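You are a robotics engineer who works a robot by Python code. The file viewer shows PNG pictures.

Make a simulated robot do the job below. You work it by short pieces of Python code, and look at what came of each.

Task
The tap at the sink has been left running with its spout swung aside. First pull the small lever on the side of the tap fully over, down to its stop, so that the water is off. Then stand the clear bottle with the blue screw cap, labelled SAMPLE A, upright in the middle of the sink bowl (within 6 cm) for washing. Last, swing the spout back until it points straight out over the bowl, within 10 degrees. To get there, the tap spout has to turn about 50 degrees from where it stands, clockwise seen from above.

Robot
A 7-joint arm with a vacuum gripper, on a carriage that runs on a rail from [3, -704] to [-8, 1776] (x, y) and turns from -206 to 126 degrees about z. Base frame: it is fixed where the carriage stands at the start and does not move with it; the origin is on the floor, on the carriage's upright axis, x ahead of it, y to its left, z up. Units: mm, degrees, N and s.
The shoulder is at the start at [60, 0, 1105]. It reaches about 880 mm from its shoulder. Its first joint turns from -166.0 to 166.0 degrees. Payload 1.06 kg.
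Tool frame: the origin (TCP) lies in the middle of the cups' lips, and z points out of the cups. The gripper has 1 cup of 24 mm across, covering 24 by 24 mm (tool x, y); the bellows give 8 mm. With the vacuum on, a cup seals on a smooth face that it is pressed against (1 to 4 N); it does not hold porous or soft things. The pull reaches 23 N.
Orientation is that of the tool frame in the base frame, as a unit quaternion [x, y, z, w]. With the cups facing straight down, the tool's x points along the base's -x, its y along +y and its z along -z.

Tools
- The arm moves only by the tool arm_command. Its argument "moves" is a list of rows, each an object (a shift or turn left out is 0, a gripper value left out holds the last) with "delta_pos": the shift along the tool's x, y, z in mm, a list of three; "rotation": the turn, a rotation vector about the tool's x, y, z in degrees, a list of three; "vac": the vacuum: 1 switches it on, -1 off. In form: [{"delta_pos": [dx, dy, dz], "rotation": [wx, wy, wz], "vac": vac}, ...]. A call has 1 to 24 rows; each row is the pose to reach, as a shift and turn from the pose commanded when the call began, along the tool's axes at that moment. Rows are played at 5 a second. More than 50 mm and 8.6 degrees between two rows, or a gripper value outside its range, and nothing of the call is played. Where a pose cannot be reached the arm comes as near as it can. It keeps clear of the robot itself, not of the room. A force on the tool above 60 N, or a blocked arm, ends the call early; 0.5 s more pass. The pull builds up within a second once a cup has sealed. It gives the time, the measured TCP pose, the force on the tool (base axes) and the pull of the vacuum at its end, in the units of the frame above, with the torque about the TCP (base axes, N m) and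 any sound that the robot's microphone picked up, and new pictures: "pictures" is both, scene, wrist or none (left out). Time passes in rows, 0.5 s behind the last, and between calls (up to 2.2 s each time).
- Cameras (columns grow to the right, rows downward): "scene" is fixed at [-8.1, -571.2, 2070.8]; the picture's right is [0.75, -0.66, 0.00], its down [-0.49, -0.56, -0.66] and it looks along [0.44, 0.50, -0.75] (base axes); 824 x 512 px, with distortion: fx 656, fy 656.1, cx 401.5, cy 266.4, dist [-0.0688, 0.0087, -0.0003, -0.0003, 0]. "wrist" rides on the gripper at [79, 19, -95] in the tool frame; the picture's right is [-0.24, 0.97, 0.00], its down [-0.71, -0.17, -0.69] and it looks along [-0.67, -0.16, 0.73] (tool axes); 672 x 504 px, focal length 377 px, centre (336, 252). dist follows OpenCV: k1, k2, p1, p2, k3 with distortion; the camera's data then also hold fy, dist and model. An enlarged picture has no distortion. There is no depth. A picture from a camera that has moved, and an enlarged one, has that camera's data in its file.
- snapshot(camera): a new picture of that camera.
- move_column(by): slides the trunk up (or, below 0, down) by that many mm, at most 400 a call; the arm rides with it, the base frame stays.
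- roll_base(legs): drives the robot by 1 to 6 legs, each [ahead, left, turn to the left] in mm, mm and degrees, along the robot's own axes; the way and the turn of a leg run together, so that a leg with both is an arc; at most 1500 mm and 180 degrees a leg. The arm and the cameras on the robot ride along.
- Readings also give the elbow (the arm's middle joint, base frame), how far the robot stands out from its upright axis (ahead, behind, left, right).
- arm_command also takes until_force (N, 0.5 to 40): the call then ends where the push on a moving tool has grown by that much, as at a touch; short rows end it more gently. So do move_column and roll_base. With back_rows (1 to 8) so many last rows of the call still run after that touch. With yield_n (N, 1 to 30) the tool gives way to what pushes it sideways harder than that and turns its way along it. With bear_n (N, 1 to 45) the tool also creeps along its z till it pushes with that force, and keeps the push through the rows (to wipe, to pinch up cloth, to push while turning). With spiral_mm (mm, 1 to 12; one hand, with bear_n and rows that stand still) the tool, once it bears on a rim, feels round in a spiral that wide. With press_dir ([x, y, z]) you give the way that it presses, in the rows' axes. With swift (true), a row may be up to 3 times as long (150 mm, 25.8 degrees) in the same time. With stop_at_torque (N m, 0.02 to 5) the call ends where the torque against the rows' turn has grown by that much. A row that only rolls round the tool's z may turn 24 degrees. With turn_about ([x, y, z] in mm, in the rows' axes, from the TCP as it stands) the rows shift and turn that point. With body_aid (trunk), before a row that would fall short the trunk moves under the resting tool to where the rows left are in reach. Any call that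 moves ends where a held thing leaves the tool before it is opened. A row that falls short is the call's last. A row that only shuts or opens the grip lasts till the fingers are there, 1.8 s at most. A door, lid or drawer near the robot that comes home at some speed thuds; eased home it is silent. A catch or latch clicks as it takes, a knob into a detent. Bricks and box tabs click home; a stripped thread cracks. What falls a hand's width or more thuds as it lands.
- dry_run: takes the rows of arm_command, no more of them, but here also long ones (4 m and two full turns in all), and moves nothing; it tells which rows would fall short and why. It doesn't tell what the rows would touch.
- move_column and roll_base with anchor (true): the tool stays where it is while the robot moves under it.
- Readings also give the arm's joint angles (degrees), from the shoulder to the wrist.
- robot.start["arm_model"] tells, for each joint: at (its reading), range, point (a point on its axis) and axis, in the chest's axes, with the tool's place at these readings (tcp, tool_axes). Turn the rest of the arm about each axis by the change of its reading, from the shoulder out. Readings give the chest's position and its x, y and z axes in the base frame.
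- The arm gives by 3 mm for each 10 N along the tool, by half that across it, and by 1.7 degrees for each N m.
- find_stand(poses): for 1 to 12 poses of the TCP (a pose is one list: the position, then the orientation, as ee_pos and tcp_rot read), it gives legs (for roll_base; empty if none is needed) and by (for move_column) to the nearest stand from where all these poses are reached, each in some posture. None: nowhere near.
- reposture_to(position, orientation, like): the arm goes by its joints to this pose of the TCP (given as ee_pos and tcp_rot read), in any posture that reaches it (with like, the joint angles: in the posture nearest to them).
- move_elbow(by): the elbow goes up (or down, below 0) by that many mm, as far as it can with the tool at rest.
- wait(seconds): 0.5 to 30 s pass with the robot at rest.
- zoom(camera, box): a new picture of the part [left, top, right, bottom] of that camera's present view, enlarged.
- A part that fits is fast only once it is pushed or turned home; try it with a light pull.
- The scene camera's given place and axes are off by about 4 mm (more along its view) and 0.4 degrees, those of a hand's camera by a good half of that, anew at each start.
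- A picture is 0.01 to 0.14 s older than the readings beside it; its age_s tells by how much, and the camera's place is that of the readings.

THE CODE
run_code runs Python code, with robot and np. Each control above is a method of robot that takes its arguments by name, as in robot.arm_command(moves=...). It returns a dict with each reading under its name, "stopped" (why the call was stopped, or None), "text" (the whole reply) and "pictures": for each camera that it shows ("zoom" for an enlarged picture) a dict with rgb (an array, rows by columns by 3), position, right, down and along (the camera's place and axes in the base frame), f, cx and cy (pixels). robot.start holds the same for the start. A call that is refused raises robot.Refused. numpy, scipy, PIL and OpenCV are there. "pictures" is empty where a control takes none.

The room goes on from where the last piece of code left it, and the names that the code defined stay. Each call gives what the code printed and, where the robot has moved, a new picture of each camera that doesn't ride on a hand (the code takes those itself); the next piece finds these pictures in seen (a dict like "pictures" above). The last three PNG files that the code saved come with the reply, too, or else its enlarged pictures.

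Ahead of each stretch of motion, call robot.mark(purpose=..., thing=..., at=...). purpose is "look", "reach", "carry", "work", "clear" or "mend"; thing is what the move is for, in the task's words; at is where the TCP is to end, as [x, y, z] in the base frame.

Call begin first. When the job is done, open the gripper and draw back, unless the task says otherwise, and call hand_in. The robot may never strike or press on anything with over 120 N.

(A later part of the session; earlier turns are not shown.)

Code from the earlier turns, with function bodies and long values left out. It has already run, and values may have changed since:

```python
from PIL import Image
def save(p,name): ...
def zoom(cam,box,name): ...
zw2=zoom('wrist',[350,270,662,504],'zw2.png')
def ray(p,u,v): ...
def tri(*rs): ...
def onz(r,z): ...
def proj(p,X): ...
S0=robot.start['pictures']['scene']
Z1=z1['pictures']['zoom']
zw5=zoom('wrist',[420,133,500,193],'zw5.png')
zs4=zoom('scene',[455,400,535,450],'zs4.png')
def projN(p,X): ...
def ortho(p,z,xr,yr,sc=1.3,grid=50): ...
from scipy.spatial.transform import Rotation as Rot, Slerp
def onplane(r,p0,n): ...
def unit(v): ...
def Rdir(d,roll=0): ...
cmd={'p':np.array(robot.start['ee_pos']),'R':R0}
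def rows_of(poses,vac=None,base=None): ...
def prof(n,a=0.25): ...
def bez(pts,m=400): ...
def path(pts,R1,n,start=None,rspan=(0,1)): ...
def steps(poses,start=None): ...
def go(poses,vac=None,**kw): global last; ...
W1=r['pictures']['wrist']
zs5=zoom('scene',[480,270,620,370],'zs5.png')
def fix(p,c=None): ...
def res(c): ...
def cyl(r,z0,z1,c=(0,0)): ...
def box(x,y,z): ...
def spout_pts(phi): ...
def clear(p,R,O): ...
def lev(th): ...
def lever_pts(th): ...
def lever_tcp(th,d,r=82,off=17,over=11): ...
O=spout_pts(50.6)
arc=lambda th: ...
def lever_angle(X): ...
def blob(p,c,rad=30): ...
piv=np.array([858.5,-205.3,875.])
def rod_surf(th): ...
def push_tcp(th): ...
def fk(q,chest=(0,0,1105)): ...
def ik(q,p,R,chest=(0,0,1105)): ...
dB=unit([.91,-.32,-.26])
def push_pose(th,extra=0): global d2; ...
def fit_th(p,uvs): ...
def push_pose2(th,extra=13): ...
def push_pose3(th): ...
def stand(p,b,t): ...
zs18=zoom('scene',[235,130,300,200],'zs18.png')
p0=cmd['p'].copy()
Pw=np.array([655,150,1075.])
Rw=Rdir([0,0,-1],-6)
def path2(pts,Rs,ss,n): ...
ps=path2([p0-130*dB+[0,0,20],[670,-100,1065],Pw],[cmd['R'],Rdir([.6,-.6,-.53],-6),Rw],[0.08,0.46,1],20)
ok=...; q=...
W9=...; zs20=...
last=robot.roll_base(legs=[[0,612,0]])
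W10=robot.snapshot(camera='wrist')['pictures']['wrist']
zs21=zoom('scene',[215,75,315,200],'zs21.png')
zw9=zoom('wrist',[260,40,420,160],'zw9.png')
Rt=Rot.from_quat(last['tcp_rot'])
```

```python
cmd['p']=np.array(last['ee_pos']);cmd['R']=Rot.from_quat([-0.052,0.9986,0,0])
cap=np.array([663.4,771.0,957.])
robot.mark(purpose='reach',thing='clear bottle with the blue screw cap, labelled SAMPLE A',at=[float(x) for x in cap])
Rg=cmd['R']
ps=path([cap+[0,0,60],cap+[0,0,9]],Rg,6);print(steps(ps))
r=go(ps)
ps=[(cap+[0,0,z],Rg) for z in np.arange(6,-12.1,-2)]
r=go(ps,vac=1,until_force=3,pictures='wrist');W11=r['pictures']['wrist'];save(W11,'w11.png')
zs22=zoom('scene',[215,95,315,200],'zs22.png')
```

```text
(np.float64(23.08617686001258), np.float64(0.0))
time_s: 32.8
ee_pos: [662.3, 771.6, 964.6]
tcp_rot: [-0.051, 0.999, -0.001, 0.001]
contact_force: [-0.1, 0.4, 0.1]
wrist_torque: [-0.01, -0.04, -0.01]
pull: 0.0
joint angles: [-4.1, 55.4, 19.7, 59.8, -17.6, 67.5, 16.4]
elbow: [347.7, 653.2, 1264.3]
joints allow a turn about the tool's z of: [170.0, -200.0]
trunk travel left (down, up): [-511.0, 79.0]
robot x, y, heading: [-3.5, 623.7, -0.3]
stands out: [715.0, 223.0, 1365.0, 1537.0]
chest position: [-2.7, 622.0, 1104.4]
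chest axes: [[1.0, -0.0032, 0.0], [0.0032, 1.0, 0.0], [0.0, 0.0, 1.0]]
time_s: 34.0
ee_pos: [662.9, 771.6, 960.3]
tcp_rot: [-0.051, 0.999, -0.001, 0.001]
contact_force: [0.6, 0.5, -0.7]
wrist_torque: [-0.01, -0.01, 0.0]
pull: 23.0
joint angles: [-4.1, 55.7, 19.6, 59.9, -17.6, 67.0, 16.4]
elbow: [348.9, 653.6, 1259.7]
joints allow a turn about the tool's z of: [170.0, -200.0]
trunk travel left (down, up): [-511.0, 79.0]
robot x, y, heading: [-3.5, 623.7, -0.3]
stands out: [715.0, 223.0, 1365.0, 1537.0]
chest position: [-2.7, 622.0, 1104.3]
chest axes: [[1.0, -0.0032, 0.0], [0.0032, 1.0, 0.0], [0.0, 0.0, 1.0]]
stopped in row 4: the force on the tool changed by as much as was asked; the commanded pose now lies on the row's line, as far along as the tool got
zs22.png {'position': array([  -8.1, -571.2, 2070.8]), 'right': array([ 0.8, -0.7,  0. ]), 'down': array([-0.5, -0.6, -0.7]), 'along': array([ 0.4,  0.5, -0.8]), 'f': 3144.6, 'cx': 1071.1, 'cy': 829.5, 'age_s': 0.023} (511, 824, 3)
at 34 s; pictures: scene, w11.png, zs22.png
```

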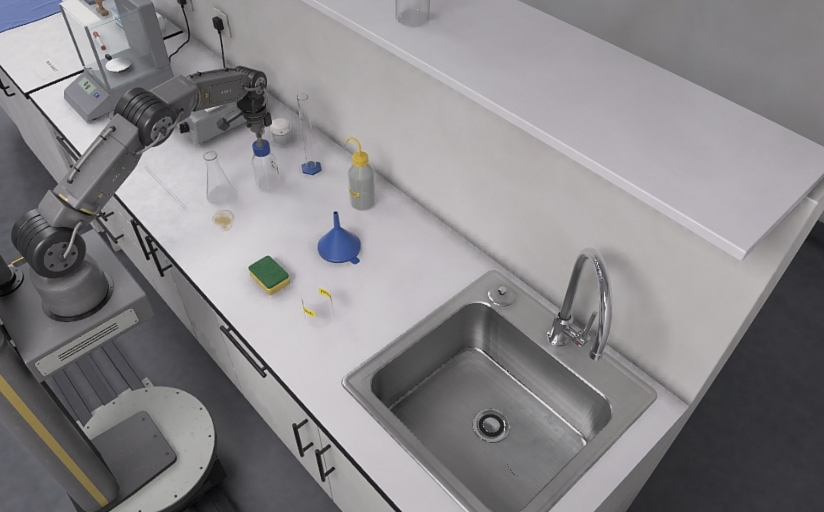

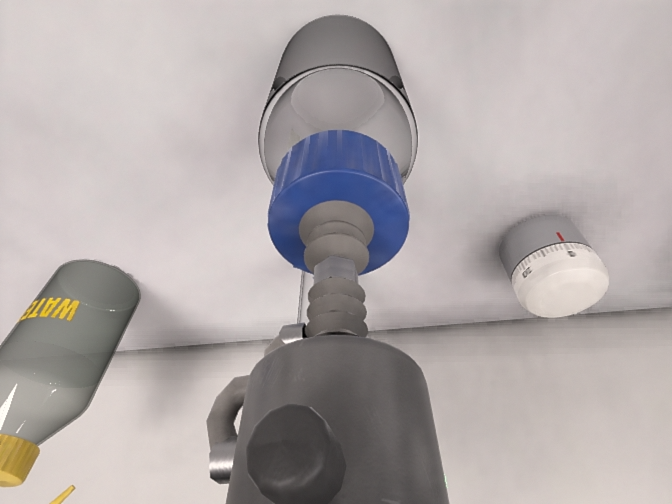

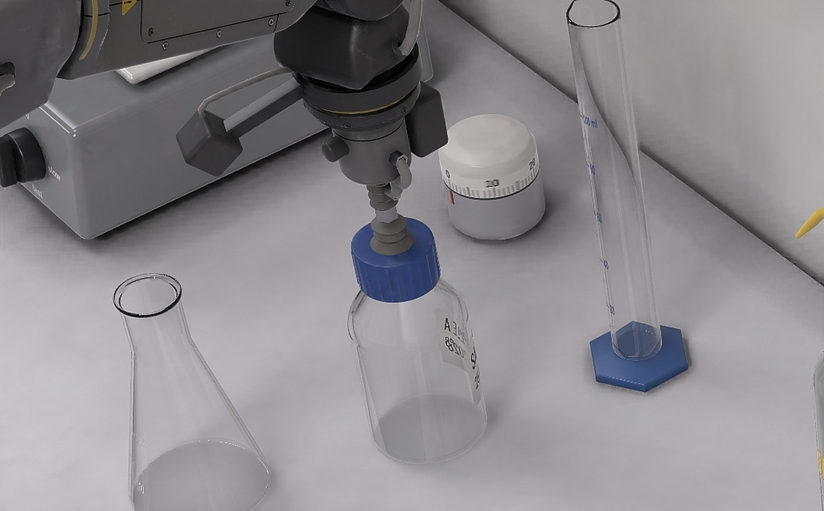

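```python
Image.fromarray(ortho(fix(zoom('scene',[330,250,680,512],'zs23.png')),825,(380,980),(-500,180),1.2)).save('o1.png')
robot.mark(purpose='carry',thing='clear bottle with the blue screw cap, labelled SAMPLE A',at=[622,-147,790])
p0=cmd['p'].copy();cmd['R']=Rg
ps=path([p0+[0,0,90],[655,755,1135],[622,675,1135]],Rg,11);print(steps(ps))
r=go(ps,pictures='wrist');W12=r['pictures']['wrist'];save(W12,'w12.png')
```

```text
zs23.png {'position': array([  -8.1, -571.2, 2070.8]), 'right': array([ 0.8, -0.7,  0. ]), 'down': array([-0.5, -0.6, -0.7]), 'along': array([ 0.4,  0.5, -0.8]), 'f': 1251.5, 'cx': 208.9, 'cy': 31.4, 'age_s': 0.023} (511, 824, 3)
(np.float64(27.25167911932104), np.float64(0.0))
time_s: 36.5
ee_pos: [621.7, 673.2, 1135.3]
tcp_rot: [-0.051, 0.999, -0.001, 0.001]
contact_force: [0.4, 0.0, -2.8]
wrist_torque: [0.04, 0.0, -0.04]
pull: 23.4
joint angles: [6.5, 35.7, 20.4, 65.4, -12.0, 80.8, 6.2]
elbow: [281.3, 607.6, 1350.3]
joints allow a turn about the tool's z of: [180.0, -200.0]
trunk travel left (down, up): [-511.0, 79.0]
robot x, y, heading: [-3.5, 623.7, -0.3]
stands out: [670.0, 223.0, 1365.0, 1537.0]
chest position: [-2.6, 622.0, 1104.4]
chest axes: [[1.0, -0.0032, -0.0001], [0.0032, 1.0, 0.0], [0.0001, 0.0, 1.0]]
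at 37 s; pictures: scene, zs23.png, o1.png, w12.png
```

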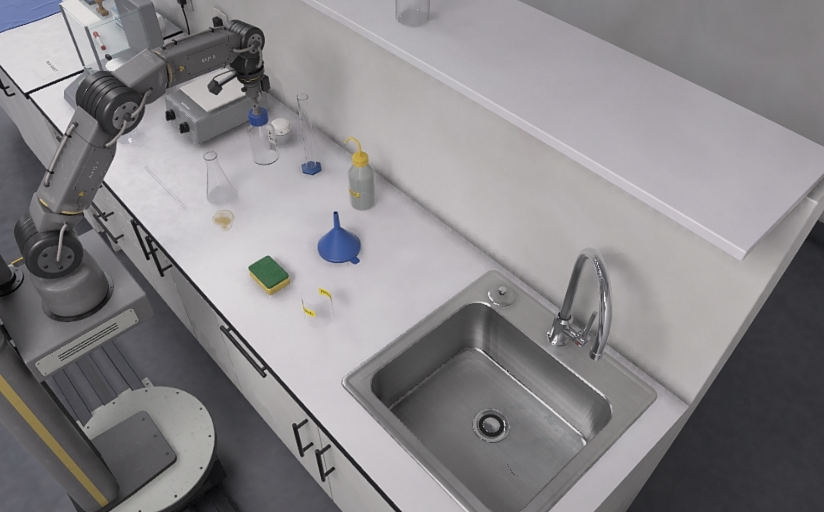

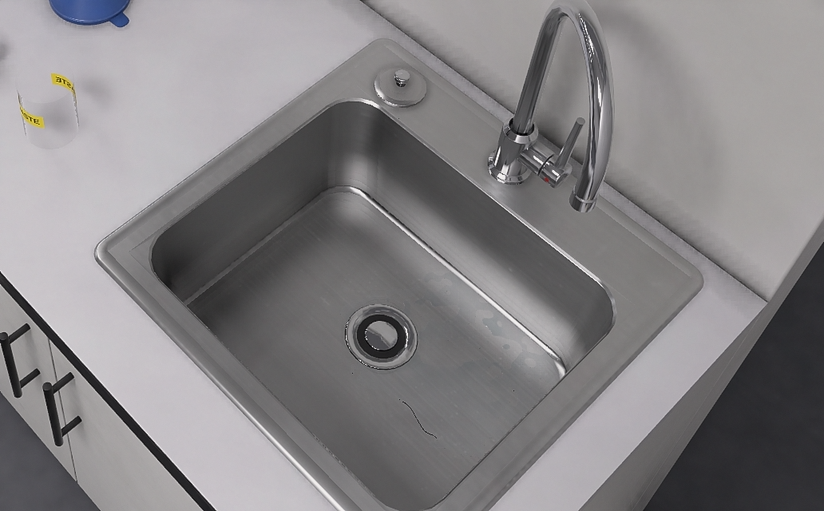

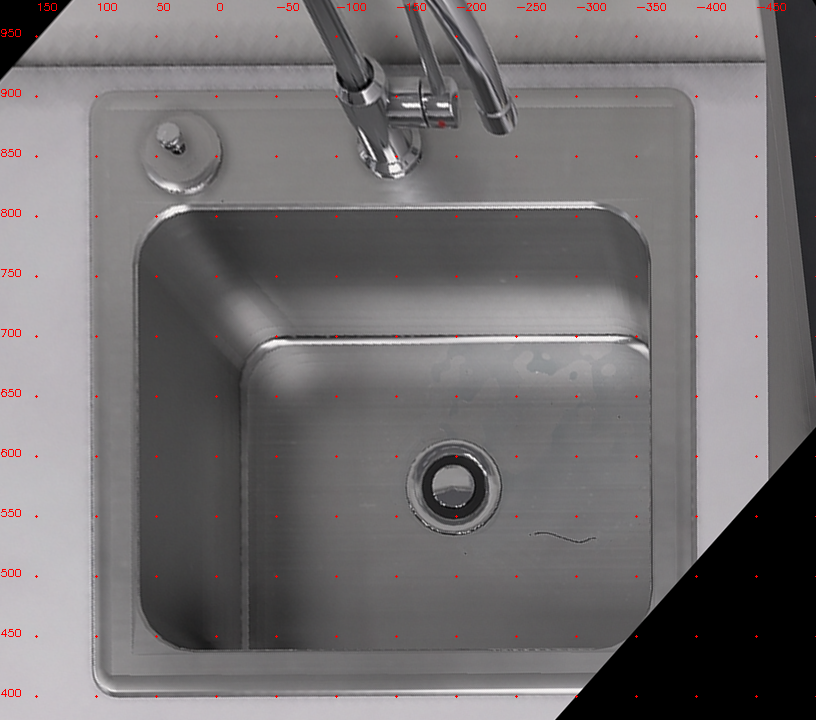

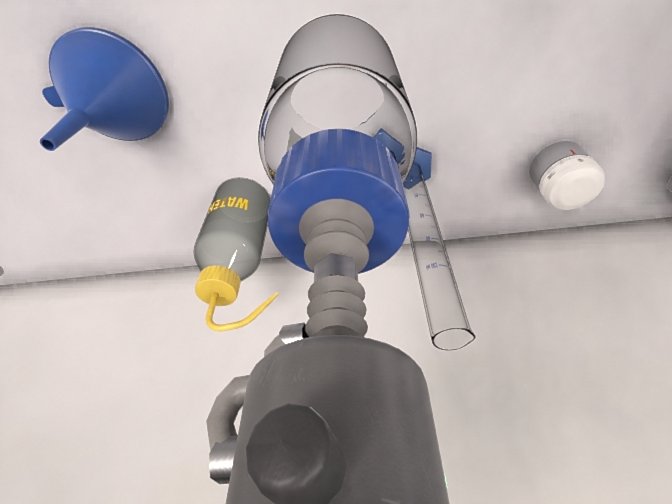

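```python
robot.mark(purpose='carry',thing='clear bottle with the blue screw cap, labelled SAMPLE A',at=[622,-147,790])
last=robot.roll_base(legs=[[0,-815,0]]);print(last['text'])
W13=robot.snapshot(camera='wrist')['pictures']['wrist'];save(W13,'w13.png')
```

```text
time_s: 41.2
ee_pos: [624.3, -157.9, 1135.9]
tcp_rot: [-0.054, 0.999, -0.001, 0.0]
contact_force: [0.0, 0.2, -2.3]
wrist_torque: [-0.04, 0.0, -0.01]
pull: 22.8
joint angles: [6.4, 35.7, 20.4, 65.3, -12.0, 80.9, 6.2]
elbow: [282.2, -226.8, 1355.0]
trunk travel left (down, up): [-511.0, 79.0]
robot x, y, heading: [-0.6, -215.8, 0.1]
stands out: [670.0, 223.0, 2200.0, 701.0]
chest position: [1.5, -213.3, 1103.9]
chest axes: [[1.0, 0.0015, -0.0002], [-0.0015, 1.0, 0.0], [0.0002, 0.0, 1.0]]
at 41 s; pictures: scene, w13.png
```

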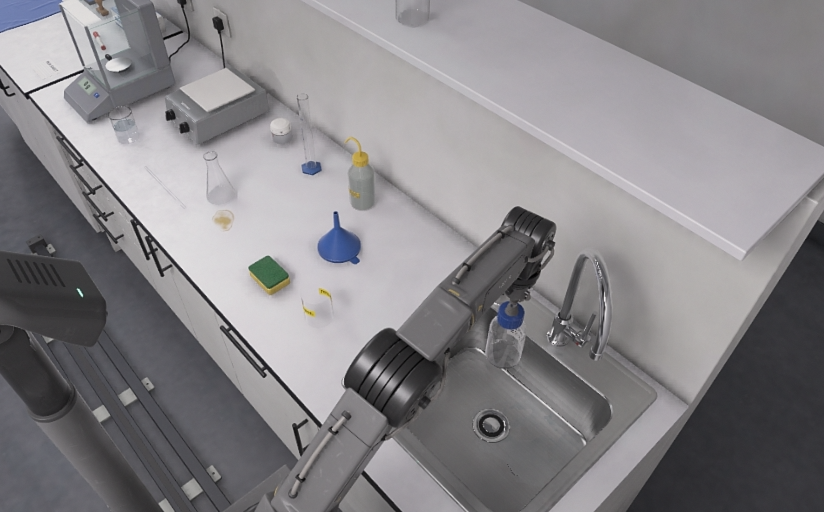

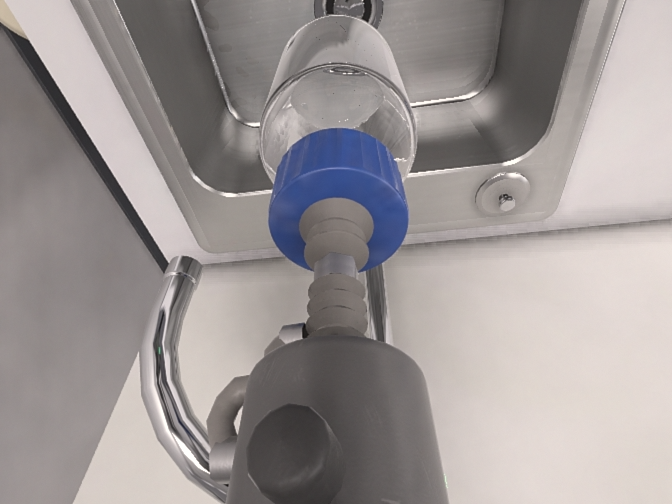

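```python
zw10=zoom('wrist',[110,240,330,504],'zw10.png')
cmd['p']=np.array(last['ee_pos']);cmd['R']=Rot.from_quat([-0.054,0.9985,0,0]);Rg=cmd['R']
T=np.array([622,-147,792.])
robot.mark(purpose='carry',thing='clear bottle with the blue screw cap, labelled SAMPLE A',at=[float(x) for x in T])
ps=path([T+[0,0,200],T+[0,0,16]],Rg,13);print(steps(ps))
r=go(ps)
if r['stopped'] is None and r['contact_force'][2]<-1:
    ps=[(T+[0,0,z],Rg) for z in np.arange(13,-22.1,-2)]
    r=go(ps,until_force=3,pictures='wrist');W14=r['pictures']['wrist'];save(W14,'w14.png')
zs24=zoom('scene',[420,340,560,470],'zs24.png')
```

```text
zw10.png {'position': array([ 544.4, -148. , 1231.2]), 'right': array([ 0.1,  1. , -0. ]), 'down': array([ 0.7, -0.1,  0.7]), 'along': array([ 0.7, -0.1, -0.7]), 'f': 719.4, 'cx': 557.5, 'cy': 22.9, 'age_s': 0.025} (504, 672, 3)
(np.float64(32.84727404549096), np.float64(0.0))
time_s: 44.1
ee_pos: [622.9, -148.1, 809.0]
tcp_rot: [-0.054, 0.999, -0.001, 0.0]
contact_force: [-0.2, 0.2, -2.5]
wrist_torque: [0.0, 0.03, -0.02]
pull: 22.5
joint angles: [1.9, 60.6, 13.1, 77.9, -17.0, 43.5, 11.0]
elbow: [368.1, -215.3, 1236.0]
joints allow a turn about the tool's z of: [200.0, -210.0]
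trunk travel left (down, up): [-511.0, 79.0]
robot x, y, heading: [-0.6, -216.1, 0.1]
stands out: [677.0, 223.0, 2200.0, 701.0]
chest position: [1.6, -213.5, 1103.9]
chest axes: [[1.0, 0.0015, -0.0002], [-0.0015, 1.0, 0.0], [0.0002, 0.0, 1.0]]
time_s: 46.5
ee_pos: [623.9, -148.1, 792.4]
tcp_rot: [-0.054, 0.999, -0.001, 0.0]
contact_force: [0.2, 0.5, -2.7]
wrist_torque: [0.02, -0.01, -0.01]
pull: 23.2
joint angles: [2.5, 63.0, 14.2, 76.8, -19.0, 42.5, 12.2]
elbow: [372.1, -219.2, 1222.3]
joints allow a turn about the tool's z of: [200.0, -210.0]
trunk travel left (down, up): [-512.0, 78.0]
robot x, y, heading: [-0.6, -216.1, 0.1]
stands out: [678.0, 223.0, 2200.0, 701.0]
chest position: [0.9, -212.5, 1106.0]
chest axes: [[1.0, 0.0015, -0.0002], [-0.0015, 1.0, 0.0], [0.0002, 0.0, 1.0]]
stopped in row 9: the force on the tool changed by as much as was asked; the commanded pose now lies on the row's line, as far along as the tool got
zs24.png {'position': array([  -8.1, -571.2, 2070.8]), 'right': array([ 0.8, -0.7,  0. ]), 'down': array([-0.5, -0.6, -0.7]), 'along': array([ 0.4,  0.5, -0.8]), 'f': 2535.2, 'cx': 66.3, 'cy': -284.7, 'age_s': 0.021} (511, 824, 3)
at 46 s; pictures: scene, zw10.png, w14.png, zs24.png
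```

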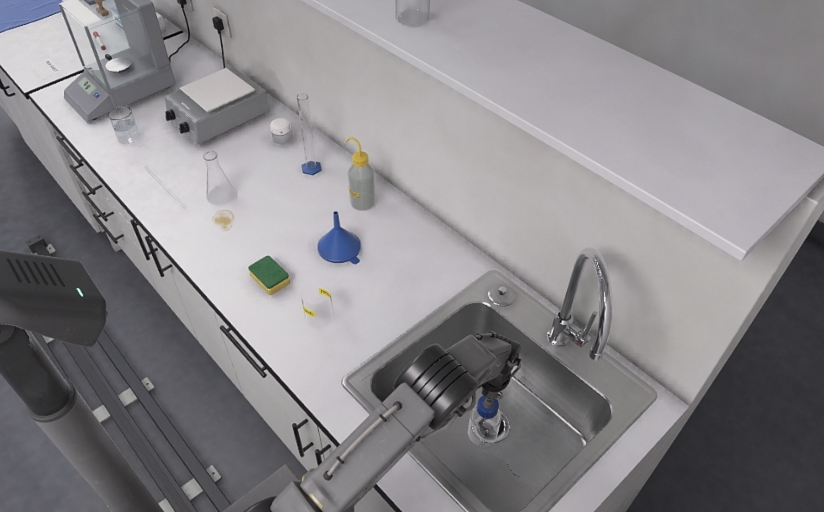

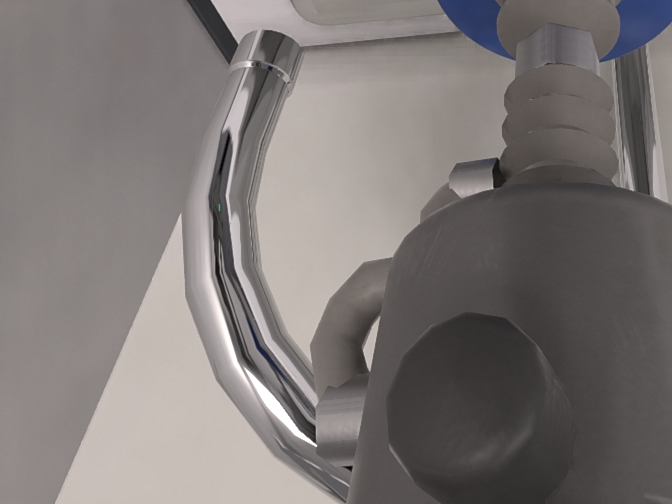

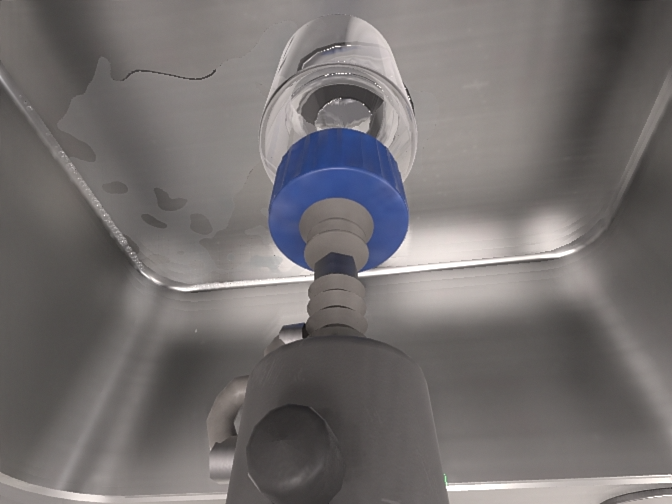

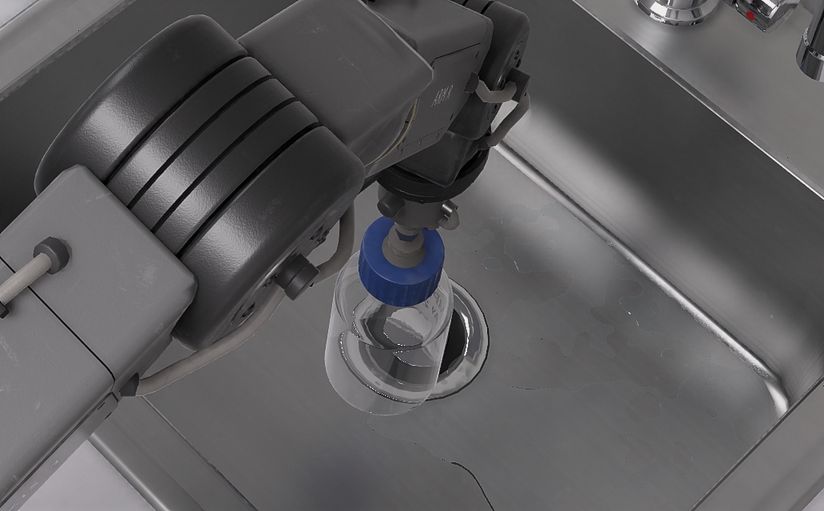

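```python
cmd['R']=Rg;p0=cmd['p'].copy()
r=go([(p0+[0,0,z],Rg) for z in (-1.2,-2)])
print('nozzle',tri(ray(fix(zs5),647,432),ray(fix(W1),50,103),ray(fix(zw10),270,45)))
```

```text
time_s: 46.9
ee_pos: [624.0, -148.2, 792.2]
tcp_rot: [-0.054, 0.999, -0.001, 0.0]
contact_force: [-0.8, -0.1, 2.0]
wrist_torque: [0.0, 0.01, -0.01]
pull: 22.9
joint angles: [2.5, 63.1, 14.1, 76.8, -19.0, 42.4, 12.2]
elbow: [372.1, -219.2, 1222.3]
joints allow a turn about the tool's z of: [200.0, -210.0]
trunk travel left (down, up): [-512.0, 78.0]
robot x, y, heading: [-0.6, -216.1, 0.1]
stands out: [678.0, 223.0, 2200.0, 701.0]
chest position: [0.6, -212.5, 1106.1]
chest axes: [[1.0, 0.0015, 0.0002], [-0.0015, 1.0, 0.0], [-0.0002, 0.0, 1.0]]
nozzle (array([ 737.6, -291. , 1027.2]), [1.6, 0.6, 1.9])
at 47 s; pictures: scene
```

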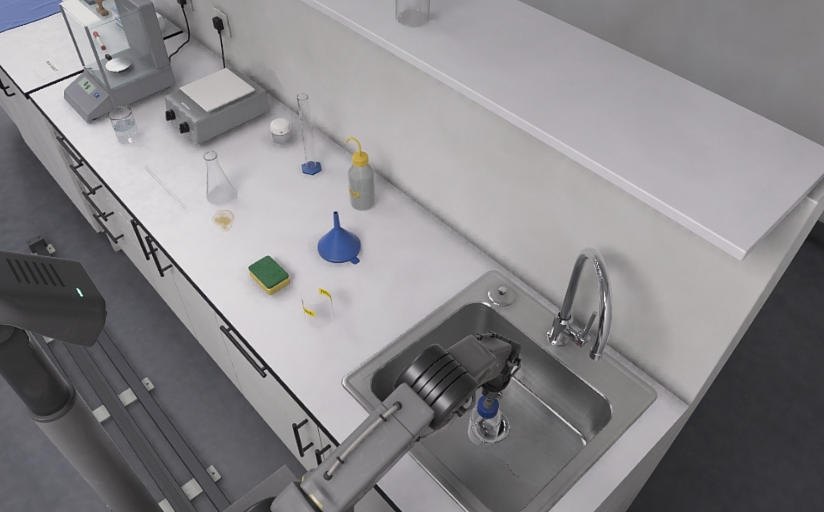

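```python
AX=np.array([859.5,-145.5]);v=np.array([738,-291.5])-AX;phi0=np.degrees(np.arctan2(-v[1],-v[0]));RS=np.linalg.norm(v);print(phi0,RS)
def ev(phi): a=np.radians(phi);return np.array([-np.cos(a),-np.sin(a),0]),np.array([np.sin(a),-np.cos(a),0])
e,tc=ev(phi0)
for p,uvs in [(zw10,[(245,120),(220,205),(222,280),(250,360),(300,430)]),(zw2,[(335,475),(270,455),(215,405)])]:
    for uv in uvs:
        X=onplane(ray(fix(p),*uv),[*AX,0],tc);rr=(X-[*AX,0])@e;print(round(rr),round(X[2]),'from arch centre',round(np.hypot(rr-95,X[2]-1082)))
O=spout_pts(phi0)
def spout_pose(phi,off=20.5,over=20):
    e,tc=ev(phi);a=np.radians(25);c=np.array([*AX,1082])+e*95*(1+np.cos(a))+[0,0,95*np.sin(a)]
    u=-np.sin(a)*e+np.array([0,0,np.cos(a)]);psi=np.radians(np.interp(phi,[-10,55],[2,35]));pt=np.radians(52)
    d=np.array([np.cos(psi)*np.cos(pt),np.sin(psi)*np.cos(pt),-np.sin(pt)]);n=unit(np.cross(u,d));n*=np.sign(n@tc)
    return c+off*n+over*d,Rdir(d,-12)
Ps,Rs=spout_pose(phi0,off=33);ds=Rs.apply([0,0,1]);print(Ps,ds*100)
p0=cmd['p'].copy()
ps=path([p0+[0,0,220],[600,-260,1080],Ps-110*ds+[0,-40,-20],Ps],Rs,19,rspan=(0.15,0.95));print(steps(ps));q=last['joint angles'];ch=np.array(last['chest position'])
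for p,R in ps:
    q=ik(q,p,R,ch);c=clear(p,R,O);print(p,q,min(c,key=c.get),min(c.values()))
for phi in (50,40,25,10,0):
    p,R=spout_pose(phi);q=ik(q,p,R,ch);print(phi,p,q,clear(p,R,spout_pts(phi)))
print(robot.dry_run(moves=rows_of(ps+[spout_pose(f) for f in (50,25,0)]))['text'])
```

```text
50.233050930542326 189.9427545340964
189 1063 from arch centre 96
186 1098 from arch centre 92
177 1122 from arch centre 91
161 1144 from arch centre 91
142 1160 from arch centre 91
89 1169 from arch centre 87
136 1164 from arch centre 92
169 1142 from arch centre 96
[ 774.8 -303.6 1109.3] [ 51.9  33.2 -78.8]
(np.float64(34.00642090020543), np.float64(3.289411377294395))
[ 623.9 -148.1  794.1] [  2.7  63.   14.3  76.8 -18.9  42.5  11.9] wrist 115
[ 623.9 -148.3  803.9] [  2.8  61.8  14.5  77.4 -18.8  43.2  11.8] wrist 115
[ 623.7 -149.1  823.5] [  3.3  59.3  15.   78.4 -18.4  44.6  11.6] wrist 114
[ 623.4 -151.8  852.1] [  4.1  55.9  15.7  79.7 -17.8  46.8  11.1] wrist 112
[ 622.9 -157.3  885.2] [  6.   51.3  17.   82.6 -17.   46.8   9.7] wrist 110
[ 622.7 -165.7  918.2] [  9.   46.5  18.8  85.8 -15.8  45.5   7.4] wrist 106
[ 623.2 -177.2  950.1] [ 12.5  42.3  20.9  88.2 -14.1  44.7   4.4] wrist 100
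[ 625.1 -191.8  980.8] [ 16.6  38.7  23.2  89.6 -12.1  44.3   0.6] wrist 95
[ 628.7 -209.1 1009.8] [21.  36.  25.6 89.9 -9.7 44.3 -3.7] wrist 91
[ 634.8 -228.7 1036.9] [25.4 34.3 28.  88.9 -7.1 44.9 -8.3] box 78
[ 643.8 -249.9 1061.9] [ 29.6  33.7  30.1  86.7  -4.5  45.9 -13. ] box 65
[ 656.4 -271.9 1084.6] [ 33.   34.4  32.   82.9  -2.3  47.5 -17.4] box 58
[ 673.3 -293.5 1104.6] [ 35.4  36.5  33.5  77.5  -0.7  49.5 -21.1] cup 43
[ 695.9 -312.9 1120.9] [ 36.2  40.1  34.4  70.    0.2  51.9 -24. ] cup 32
[ 725.5 -325.  1129.7] [ 34.7  45.6  34.8  60.4   0.3  54.4 -25.8] cup 24
[ 753.1 -321.6 1125.5] [ 32.1  50.7  35.   52.7   0.   54.9 -26.6] cup 14
[ 767.4 -311.9 1116.7] [ 29.8  53.4  34.6  49.3  -0.5  54.6 -26.2] cup 11
[ 773.  -305.9 1111.4] [ 28.6  54.5  34.3  48.1  -0.8  54.4 -25.7] cup 9
[ 774.8 -303.6 1109.3] [ 28.2  54.8  34.1  47.7  -1.   54.3 -25.5] cup 9
50 [ 766.3 -293.5 1108.2] [ 29.2  52.2  34.5  53.2  -0.6  51.4 -25. ] {'cup': -3, 'stem': -1, 'body': 11, 'box': 18, 'knob': 38, 'hose': 17, 'flange': 57, 'wrist': 87, 'cam': 71}
40 [ 742.6 -273.6 1107.7] [ 30.8  44.5  34.3  67.3  -0.8  42.3 -23.1] {'cup': -3, 'stem': -1, 'body': 12, 'box': 16, 'knob': 39, 'hose': 18, 'flange': 57, 'wrist': 87, 'cam': 72}
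25 [ 714.5 -236.9 1106.9] [ 28.1  35.9  31.6  80.7  -3.   32.7 -17.2] {'cup': -3, 'stem': -1, 'body': 12, 'box': 14, 'knob': 41, 'hose': 18, 'flange': 58, 'wrist': 87, 'cam': 74}
10 [ 697.2 -194.5 1106.2] [18.9 30.  24.7 87.8 -8.5 27.2 -7. ] {'cup': -3, 'stem': -1, 'body': 12, 'box': 11, 'knob': 42, 'hose': 18, 'flange': 58, 'wrist': 88, 'cam': 76}
0 [ 692.2 -164.4 1105.7] [  9.8  28.2  18.2  89.4 -14.2  26.1   2. ] {'cup': -3, 'stem': -1, 'body': 12, 'box': 9, 'knob': 43, 'hose': 17, 'flange': 58, 'wrist': 87, 'cam': 77}
every row is in reach
at 47 s; pictures: scene
```

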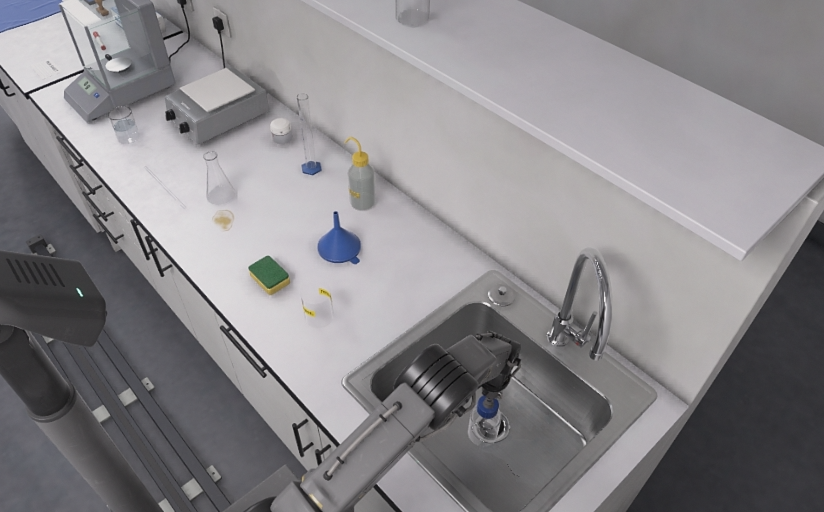

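```python
def spout_pose(phi,off=21,over=17):
    e,tc=ev(phi);a=np.radians(25);c=np.array([*AX,1077])+e*95*(1+np.cos(a))+[0,0,95*np.sin(a)]
    u=-np.sin(a)*e+np.array([0,0,np.cos(a)]);psi=np.radians(np.interp(phi,[-10,55],[2,35]));pt=np.radians(52)
    d=np.array([np.cos(psi)*np.cos(pt),np.sin(psi)*np.cos(pt),-np.sin(pt)]);n=unit(np.cross(u,d));n*=np.sign(n@tc)
    return c+off*n+over*d,Rdir(d,2)
Ps,Rs=spout_pose(phi0,off=35);ds=Rs.apply([0,0,1])
for phi in (50,25,0): print(phi,clear(*spout_pose(phi),spout_pts(phi)-[0,0,5,0]))
robot.mark(purpose='clear',thing='clear bottle with the blue screw cap, labelled SAMPLE A',at=[float(x) for x in cmd['p']])
r=go([(cmd['p'],cmd['R'])],vac=-1)
if r['pull']<1.5:
    p0=cmd['p'].copy()
    ps=path([p0+[0,0,220],[600,-260,1080],Ps-110*ds+[0,-40,-20],Ps],Rs,19,rspan=(0.15,0.95))
    cl=[min(clear(p,R,O).values()) for p,R in ps];print(cl)
    if min(cl)>6:
        robot.mark(purpose='reach',thing='tap spout',at=[float(x) for x in Ps])
        r=go(ps,pictures='wrist');W15=r['pictures']['wrist'];save(W15,'w15.png')
        zs25=zoom('scene',[430,210,690,470],'zs25.png')
```

```text
50 {'cup': -3, 'stem': 0, 'body': 14, 'box': 24, 'knob': 40, 'hose': 18, 'flange': 60, 'wrist': 90, 'cam': 71}
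25 {'cup': -3, 'stem': 0, 'body': 15, 'box': 20, 'knob': 42, 'hose': 19, 'flange': 61, 'wrist': 90, 'cam': 73}
0 {'cup': -3, 'stem': 0, 'body': 15, 'box': 15, 'knob': 44, 'hose': 20, 'flange': 61, 'wrist': 90, 'cam': 77}
time_s: 47.7
ee_pos: [624.3, -147.6, 791.0]
tcp_rot: [-0.054, 0.999, -0.001, 0.0]
contact_force: [-0.1, 0.0, 0.7]
mean force: [-0.47, -0.35, 1.89]
wrist_torque: [0.02, 0.0, -0.01]
pull: 0.0
joint angles: [2.5, 63.3, 14.1, 76.7, -19.0, 42.3, 12.2]
elbow: [373.2, -219.4, 1222.1]
joints allow a turn about the tool's z of: [200.0, -210.0]
trunk travel left (down, up): [-512.0, 78.0]
robot x, y, heading: [-0.6, -216.1, 0.1]
stands out: [678.0, 223.0, 2200.0, 701.0]
chest position: [0.7, -212.5, 1106.0]
chest axes: [[1.0, 0.0015, 0.0], [-0.0015, 1.0, 0.0], [0.0, 0.0, 1.0]]
[115, 115, 114, 112, 109, 104, 98, 92, 88, 75, 63, 58, 43, 32, 25, 16, 13, 11, 10]
time_s: 52.0
ee_pos: [773.6, -307.1, 1107.2]
tcp_rot: [0.016, 0.945, 0.181, 0.271]
contact_force: [0.1, -0.7, -0.2]
wrist_torque: [-0.01, -0.01, 0.01]
pull: 0.0
joint angles: [26.7, 53.4, 28.9, 48.7, 4.8, 54.1, -14.1]
elbow: [323.7, -324.5, 1277.6]
joints allow a turn about the tool's z of: [200.0, -170.0]
trunk travel left (down, up): [-512.0, 78.0]
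robot x, y, heading: [-0.6, -216.1, 0.1]
stands out: [783.0, 223.0, 2200.0, 701.0]
chest position: [0.7, -212.6, 1106.0]
chest axes: [[1.0, 0.0015, 0.0001], [-0.0015, 1.0, 0.0001], [-0.0001, -0.0001, 1.0]]
zs25.png {'position': array([  -8.1, -571.2, 2070.8]), 'right': array([ 0.8, -0.7,  0. ]), 'down': array([-0.5, -0.6, -0.7]), 'along': array([ 0.4,  0.5, -0.8]), 'f': 1264.7, 'cx': 100.5, 'cy': 110.2, 'age_s': 0.015} (511, 824, 3)
at 52 s; pictures: scene, w15.png, zs25.png
```

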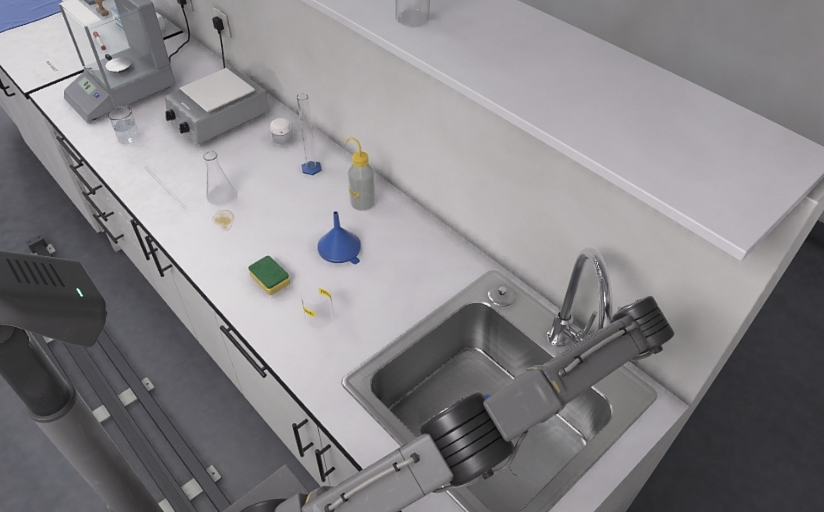

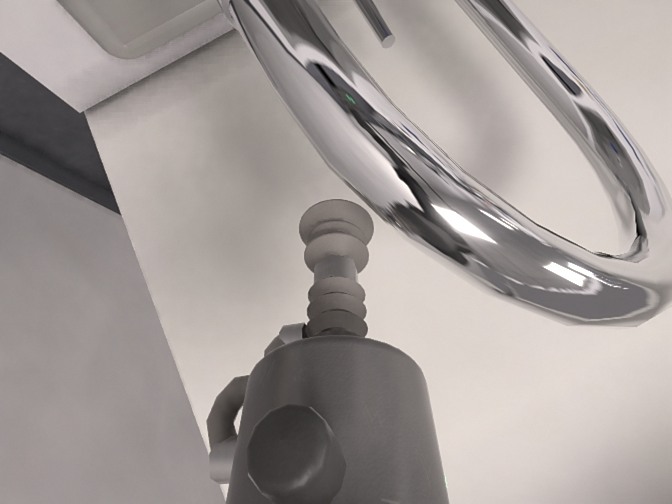

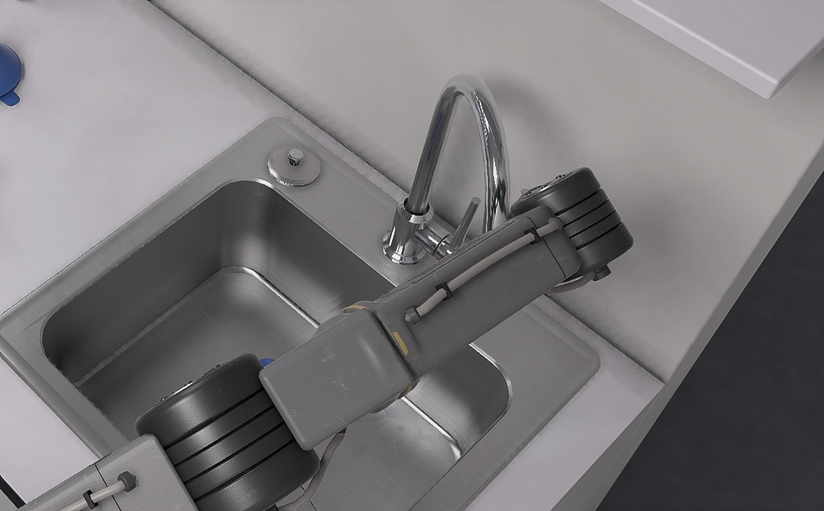

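```python
e,tc=ev(phi0);errs=[]
for uv in [(300,65),(350,130),(420,200),(510,260)]:
    X=onplane(ray(fix(W15),*uv),[*AX,0],tc);rr=(X-[*AX,0])@e;errs.append(np.hypot(rr-95,X[2]-1077)-95);print(round(rr),round(X[2]),round(errs[-1],1))
if max(np.abs(errs))<7:
    ps=[spout_pose(phi0,off=o) for o in (31,25)]+[spout_pose(f) for f in np.linspace(phi0-0.5,1,21)]+[spout_pose(-0.3)];print(steps(ps))
    robot.mark(purpose='work',thing='tap spout',at=[float(x) for x in ps[-1][0]])
    r=go(ps,until_force=20,pictures='wrist');W16=r['pictures']['wrist'];save(W16,'w16.png')
    zs26=zoom('scene',[430,210,690,470],'zs26.png')
```

```text
194 1075 3.9
191 1098 3.0
182 1122 2.7
163 1144 0.5
(np.float64(7.617354703119631), np.float64(0.8054870463115259))
time_s: 59.2
ee_pos: [689.0, -163.2, 1103.9]
tcp_rot: [0.016, 0.945, 0.045, 0.325]
contact_force: [1.2, -0.3, 0.3]
wrist_torque: [0.0, 0.05, -0.01]
pull: 0.0
joint angles: [6.9, 27.3, 14.3, 90.3, -10.6, 25.2, 13.6]
elbow: [245.1, -226.8, 1385.7]
joints allow a turn about the tool's z of: [210.0, -220.0]
trunk travel left (down, up): [-512.0, 78.0]
robot x, y, heading: [-0.6, -216.1, 0.1]
stands out: [701.0, 223.0, 2200.0, 701.0]
chest position: [0.8, -212.4, 1105.9]
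chest axes: [[1.0, 0.0015, 0.0], [-0.0015, 1.0, -0.0002], [0.0, 0.0002, 1.0]]
zs26.png {'position': array([  -8.1, -571.2, 2070.8]), 'right': array([ 0.8, -0.7,  0. ]), 'down': array([-0.5, -0.6, -0.7]), 'along': array([ 0.4,  0.5, -0.8]), 'f': 1264.7, 'cx': 100.5, 'cy': 110.2, 'age_s': 0.035} (511, 824, 3)
at 59 s; pictures: scene, w16.png, zs26.png
```

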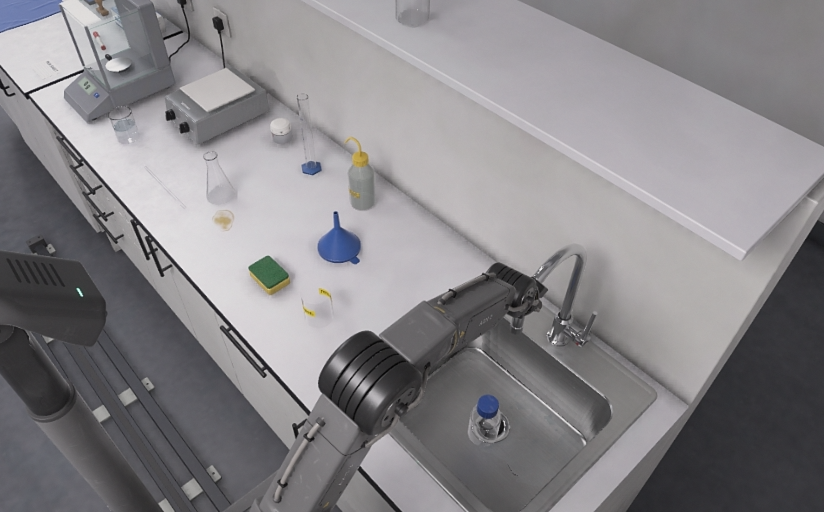

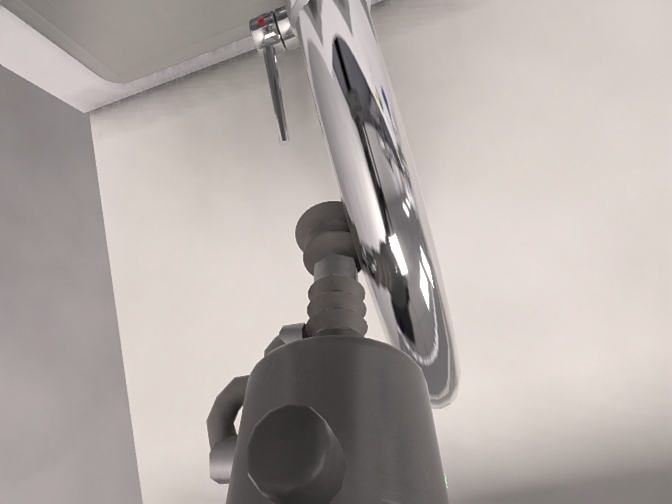

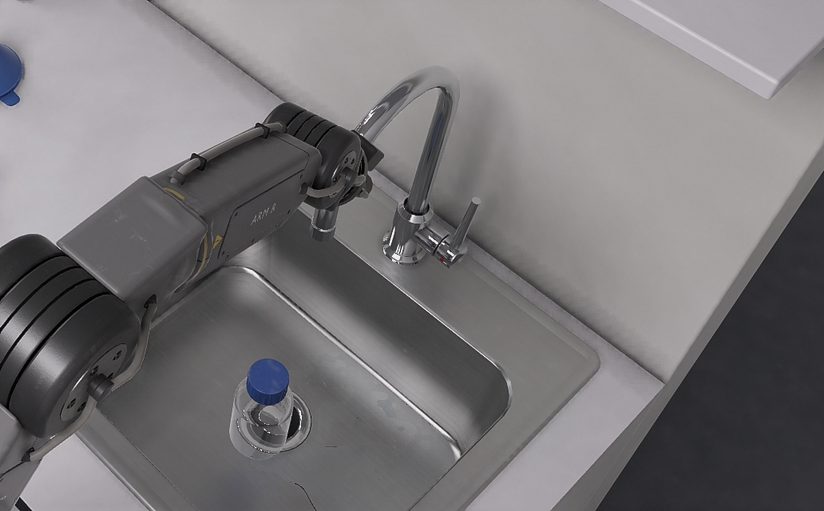

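```python
X=onz(ray(fix(zs26),322,233),1028);v=X[:2]-AX;ang=np.degrees(np.arctan2(-v[1],-v[0]));print(X,ang,np.linalg.norm(v))
if abs(ang)<5:
    p0=cmd['p'].copy();Pf=np.array([480,-190,1200.])
    ps=path([p0+[-4,-40,4],p0+[-70,-35,70],Pf],Rdir([0.1,0,-1],2),11,rspan=(0.1,1));print(steps(ps))
    cl=[min(clear(p,R,spout_pts(ang)-[0,0,5,0]).values()) for p,R in ps];print(cl)
    robot.mark(purpose='clear',thing='tap spout',at=[float(x) for x in Pf])
    r=go(ps,pictures='wrist');W17=r['pictures']['wrist'];save(W17,'w17.png')
    zs27=zoom('scene',[480,230,630,370],'zs27.png')
    zs28=zoom('scene',[440,380,540,460],'zs28.png')
```

```text
[ 668.2 -148.6 1028. ] 0.9224156551514038 191.35508745220423
(np.float64(29.240573980255093), np.float64(4.250355618710539))
[-3, 10, 25, 47, 71, 97, 123, 150, 175, 191, 196]
time_s: 61.7
ee_pos: [476.4, -189.6, 1200.6]
tcp_rot: [0.017, 0.999, -0.001, 0.051]
contact_force: [-0.4, 0.4, -0.7]
wrist_torque: [0.02, 0.03, -0.04]
pull: 0.2
joint angles: [14.0, 2.3, 18.0, 99.9, -1.5, 72.0, 6.5]
elbow: [110.4, -215.4, 1434.5]
joints allow a turn about the tool's z of: [160.0, -180.0]
trunk travel left (down, up): [-512.0, 78.0]
robot x, y, heading: [-0.6, -216.1, 0.1]
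stands out: [513.0, 223.0, 2200.0, 701.0]
chest position: [0.7, -212.5, 1105.9]
chest axes: [[1.0, 0.0015, 0.0], [-0.0015, 1.0, 0.0], [0.0, 0.0, 1.0]]
zs27.png {'position': array([  -8.1, -571.2, 2070.8]), 'right': array([ 0.8, -0.7,  0. ]), 'down': array([-0.5, -0.6, -0.7]), 'along': array([ 0.4,  0.5, -0.8]), 'f': 2370.6, 'cx': -147.5, 'cy': 132.6, 'age_s': 0.022} (511, 824, 3)
zs28.png {'position': array([  -8.1, -571.2, 2070.8]), 'right': array([ 0.8, -0.7,  0. ]), 'down': array([-0.5, -0.6, -0.7]), 'along': array([ 0.4,  0.5, -0.8]), 'f': 4108.6, 'cx': -146.8, 'cy': -713.2, 'age_s': 0.022} (511, 824, 3)
at 62 s; pictures: scene, w17.png, zs27.png, zs28.png
```

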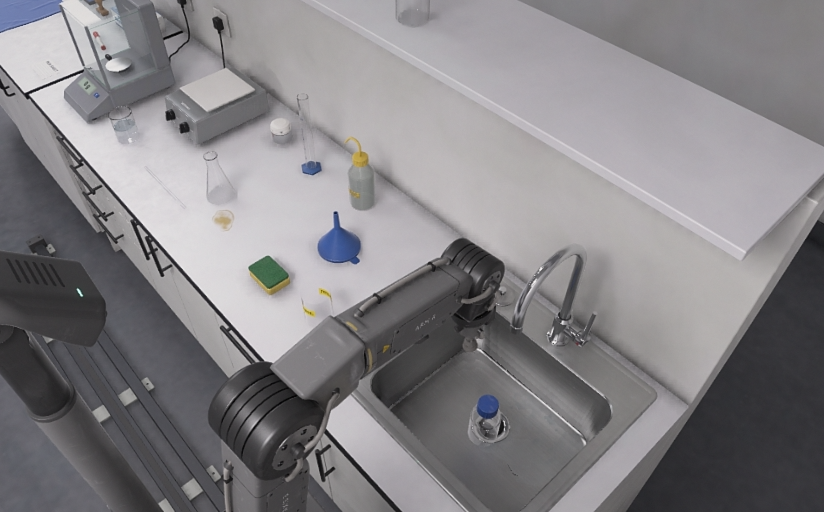

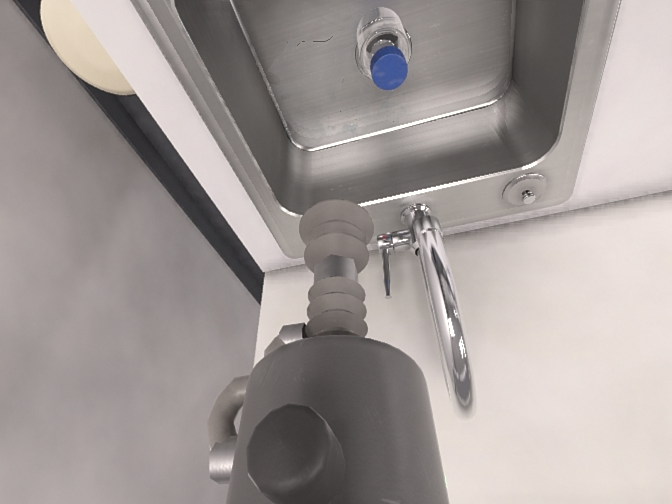

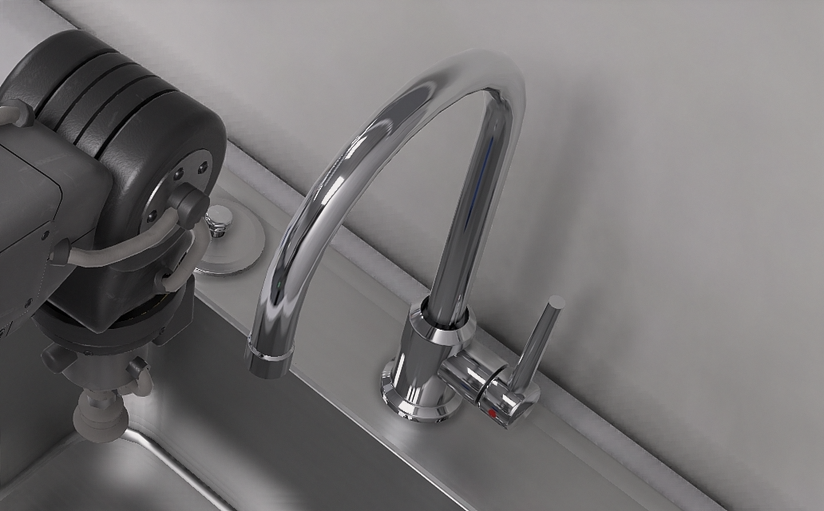

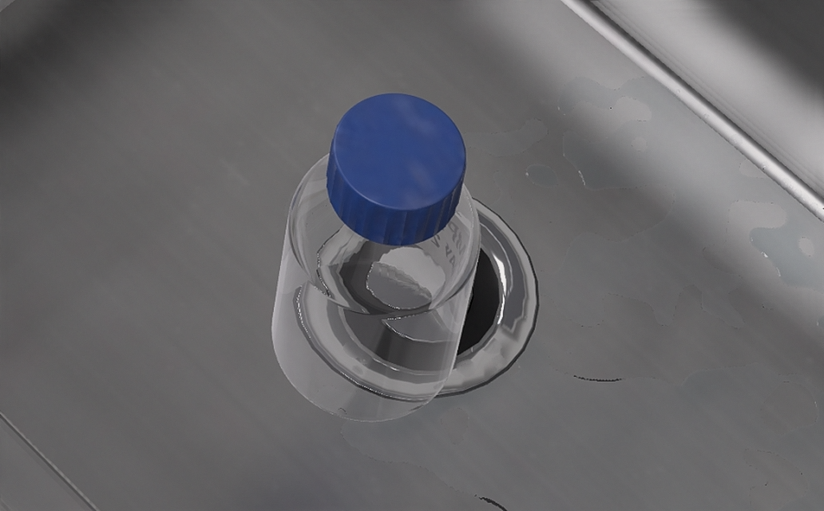

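```python
X=onz(ray(fix(zs27),268,364),1028);v=X[:2]-AX;print('spout deg',np.degrees(np.arctan2(-v[1],-v[0])))
print('cap',tri(ray(fix(zs28),398,151),ray(fix(W17),390,72)),'base',onz(ray(fix(zs28),364,342),653))
X,e=tri(ray(fix(zs27),557,301),ray(fix(W17),388.5,297));print('lever',X,e,lever_angle(X))
a=S0['rgb'][40:330,60:420];b=seen['scene']['rgb'][40:330,60:420]
Image.fromarray(np.hstack([a,b,np.clip(np.abs(a.astype(int)-b)*4,0,255).astype('u1')])).save('cmp.png')
```

```text
spout deg 1.1175425443304867
cap (array([ 624.9, -146.5,  789. ]), [0.1, 0.1]) base [ 622.9 -148.9  653. ]
lever [ 862.1 -209.7  975.8] [0.4, 0.4] (np.float64(-2.0298139490841467), np.float64(100.92382000804709))
at 62 s; pictures: cmp.png
```

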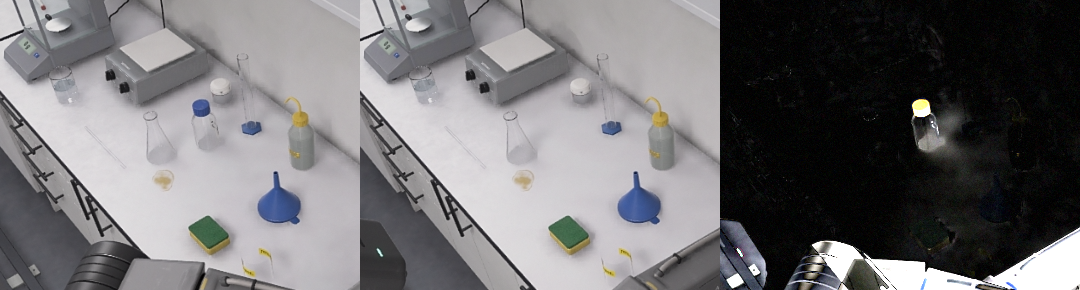

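Request:
hand_in()

```text
Handed in.
```

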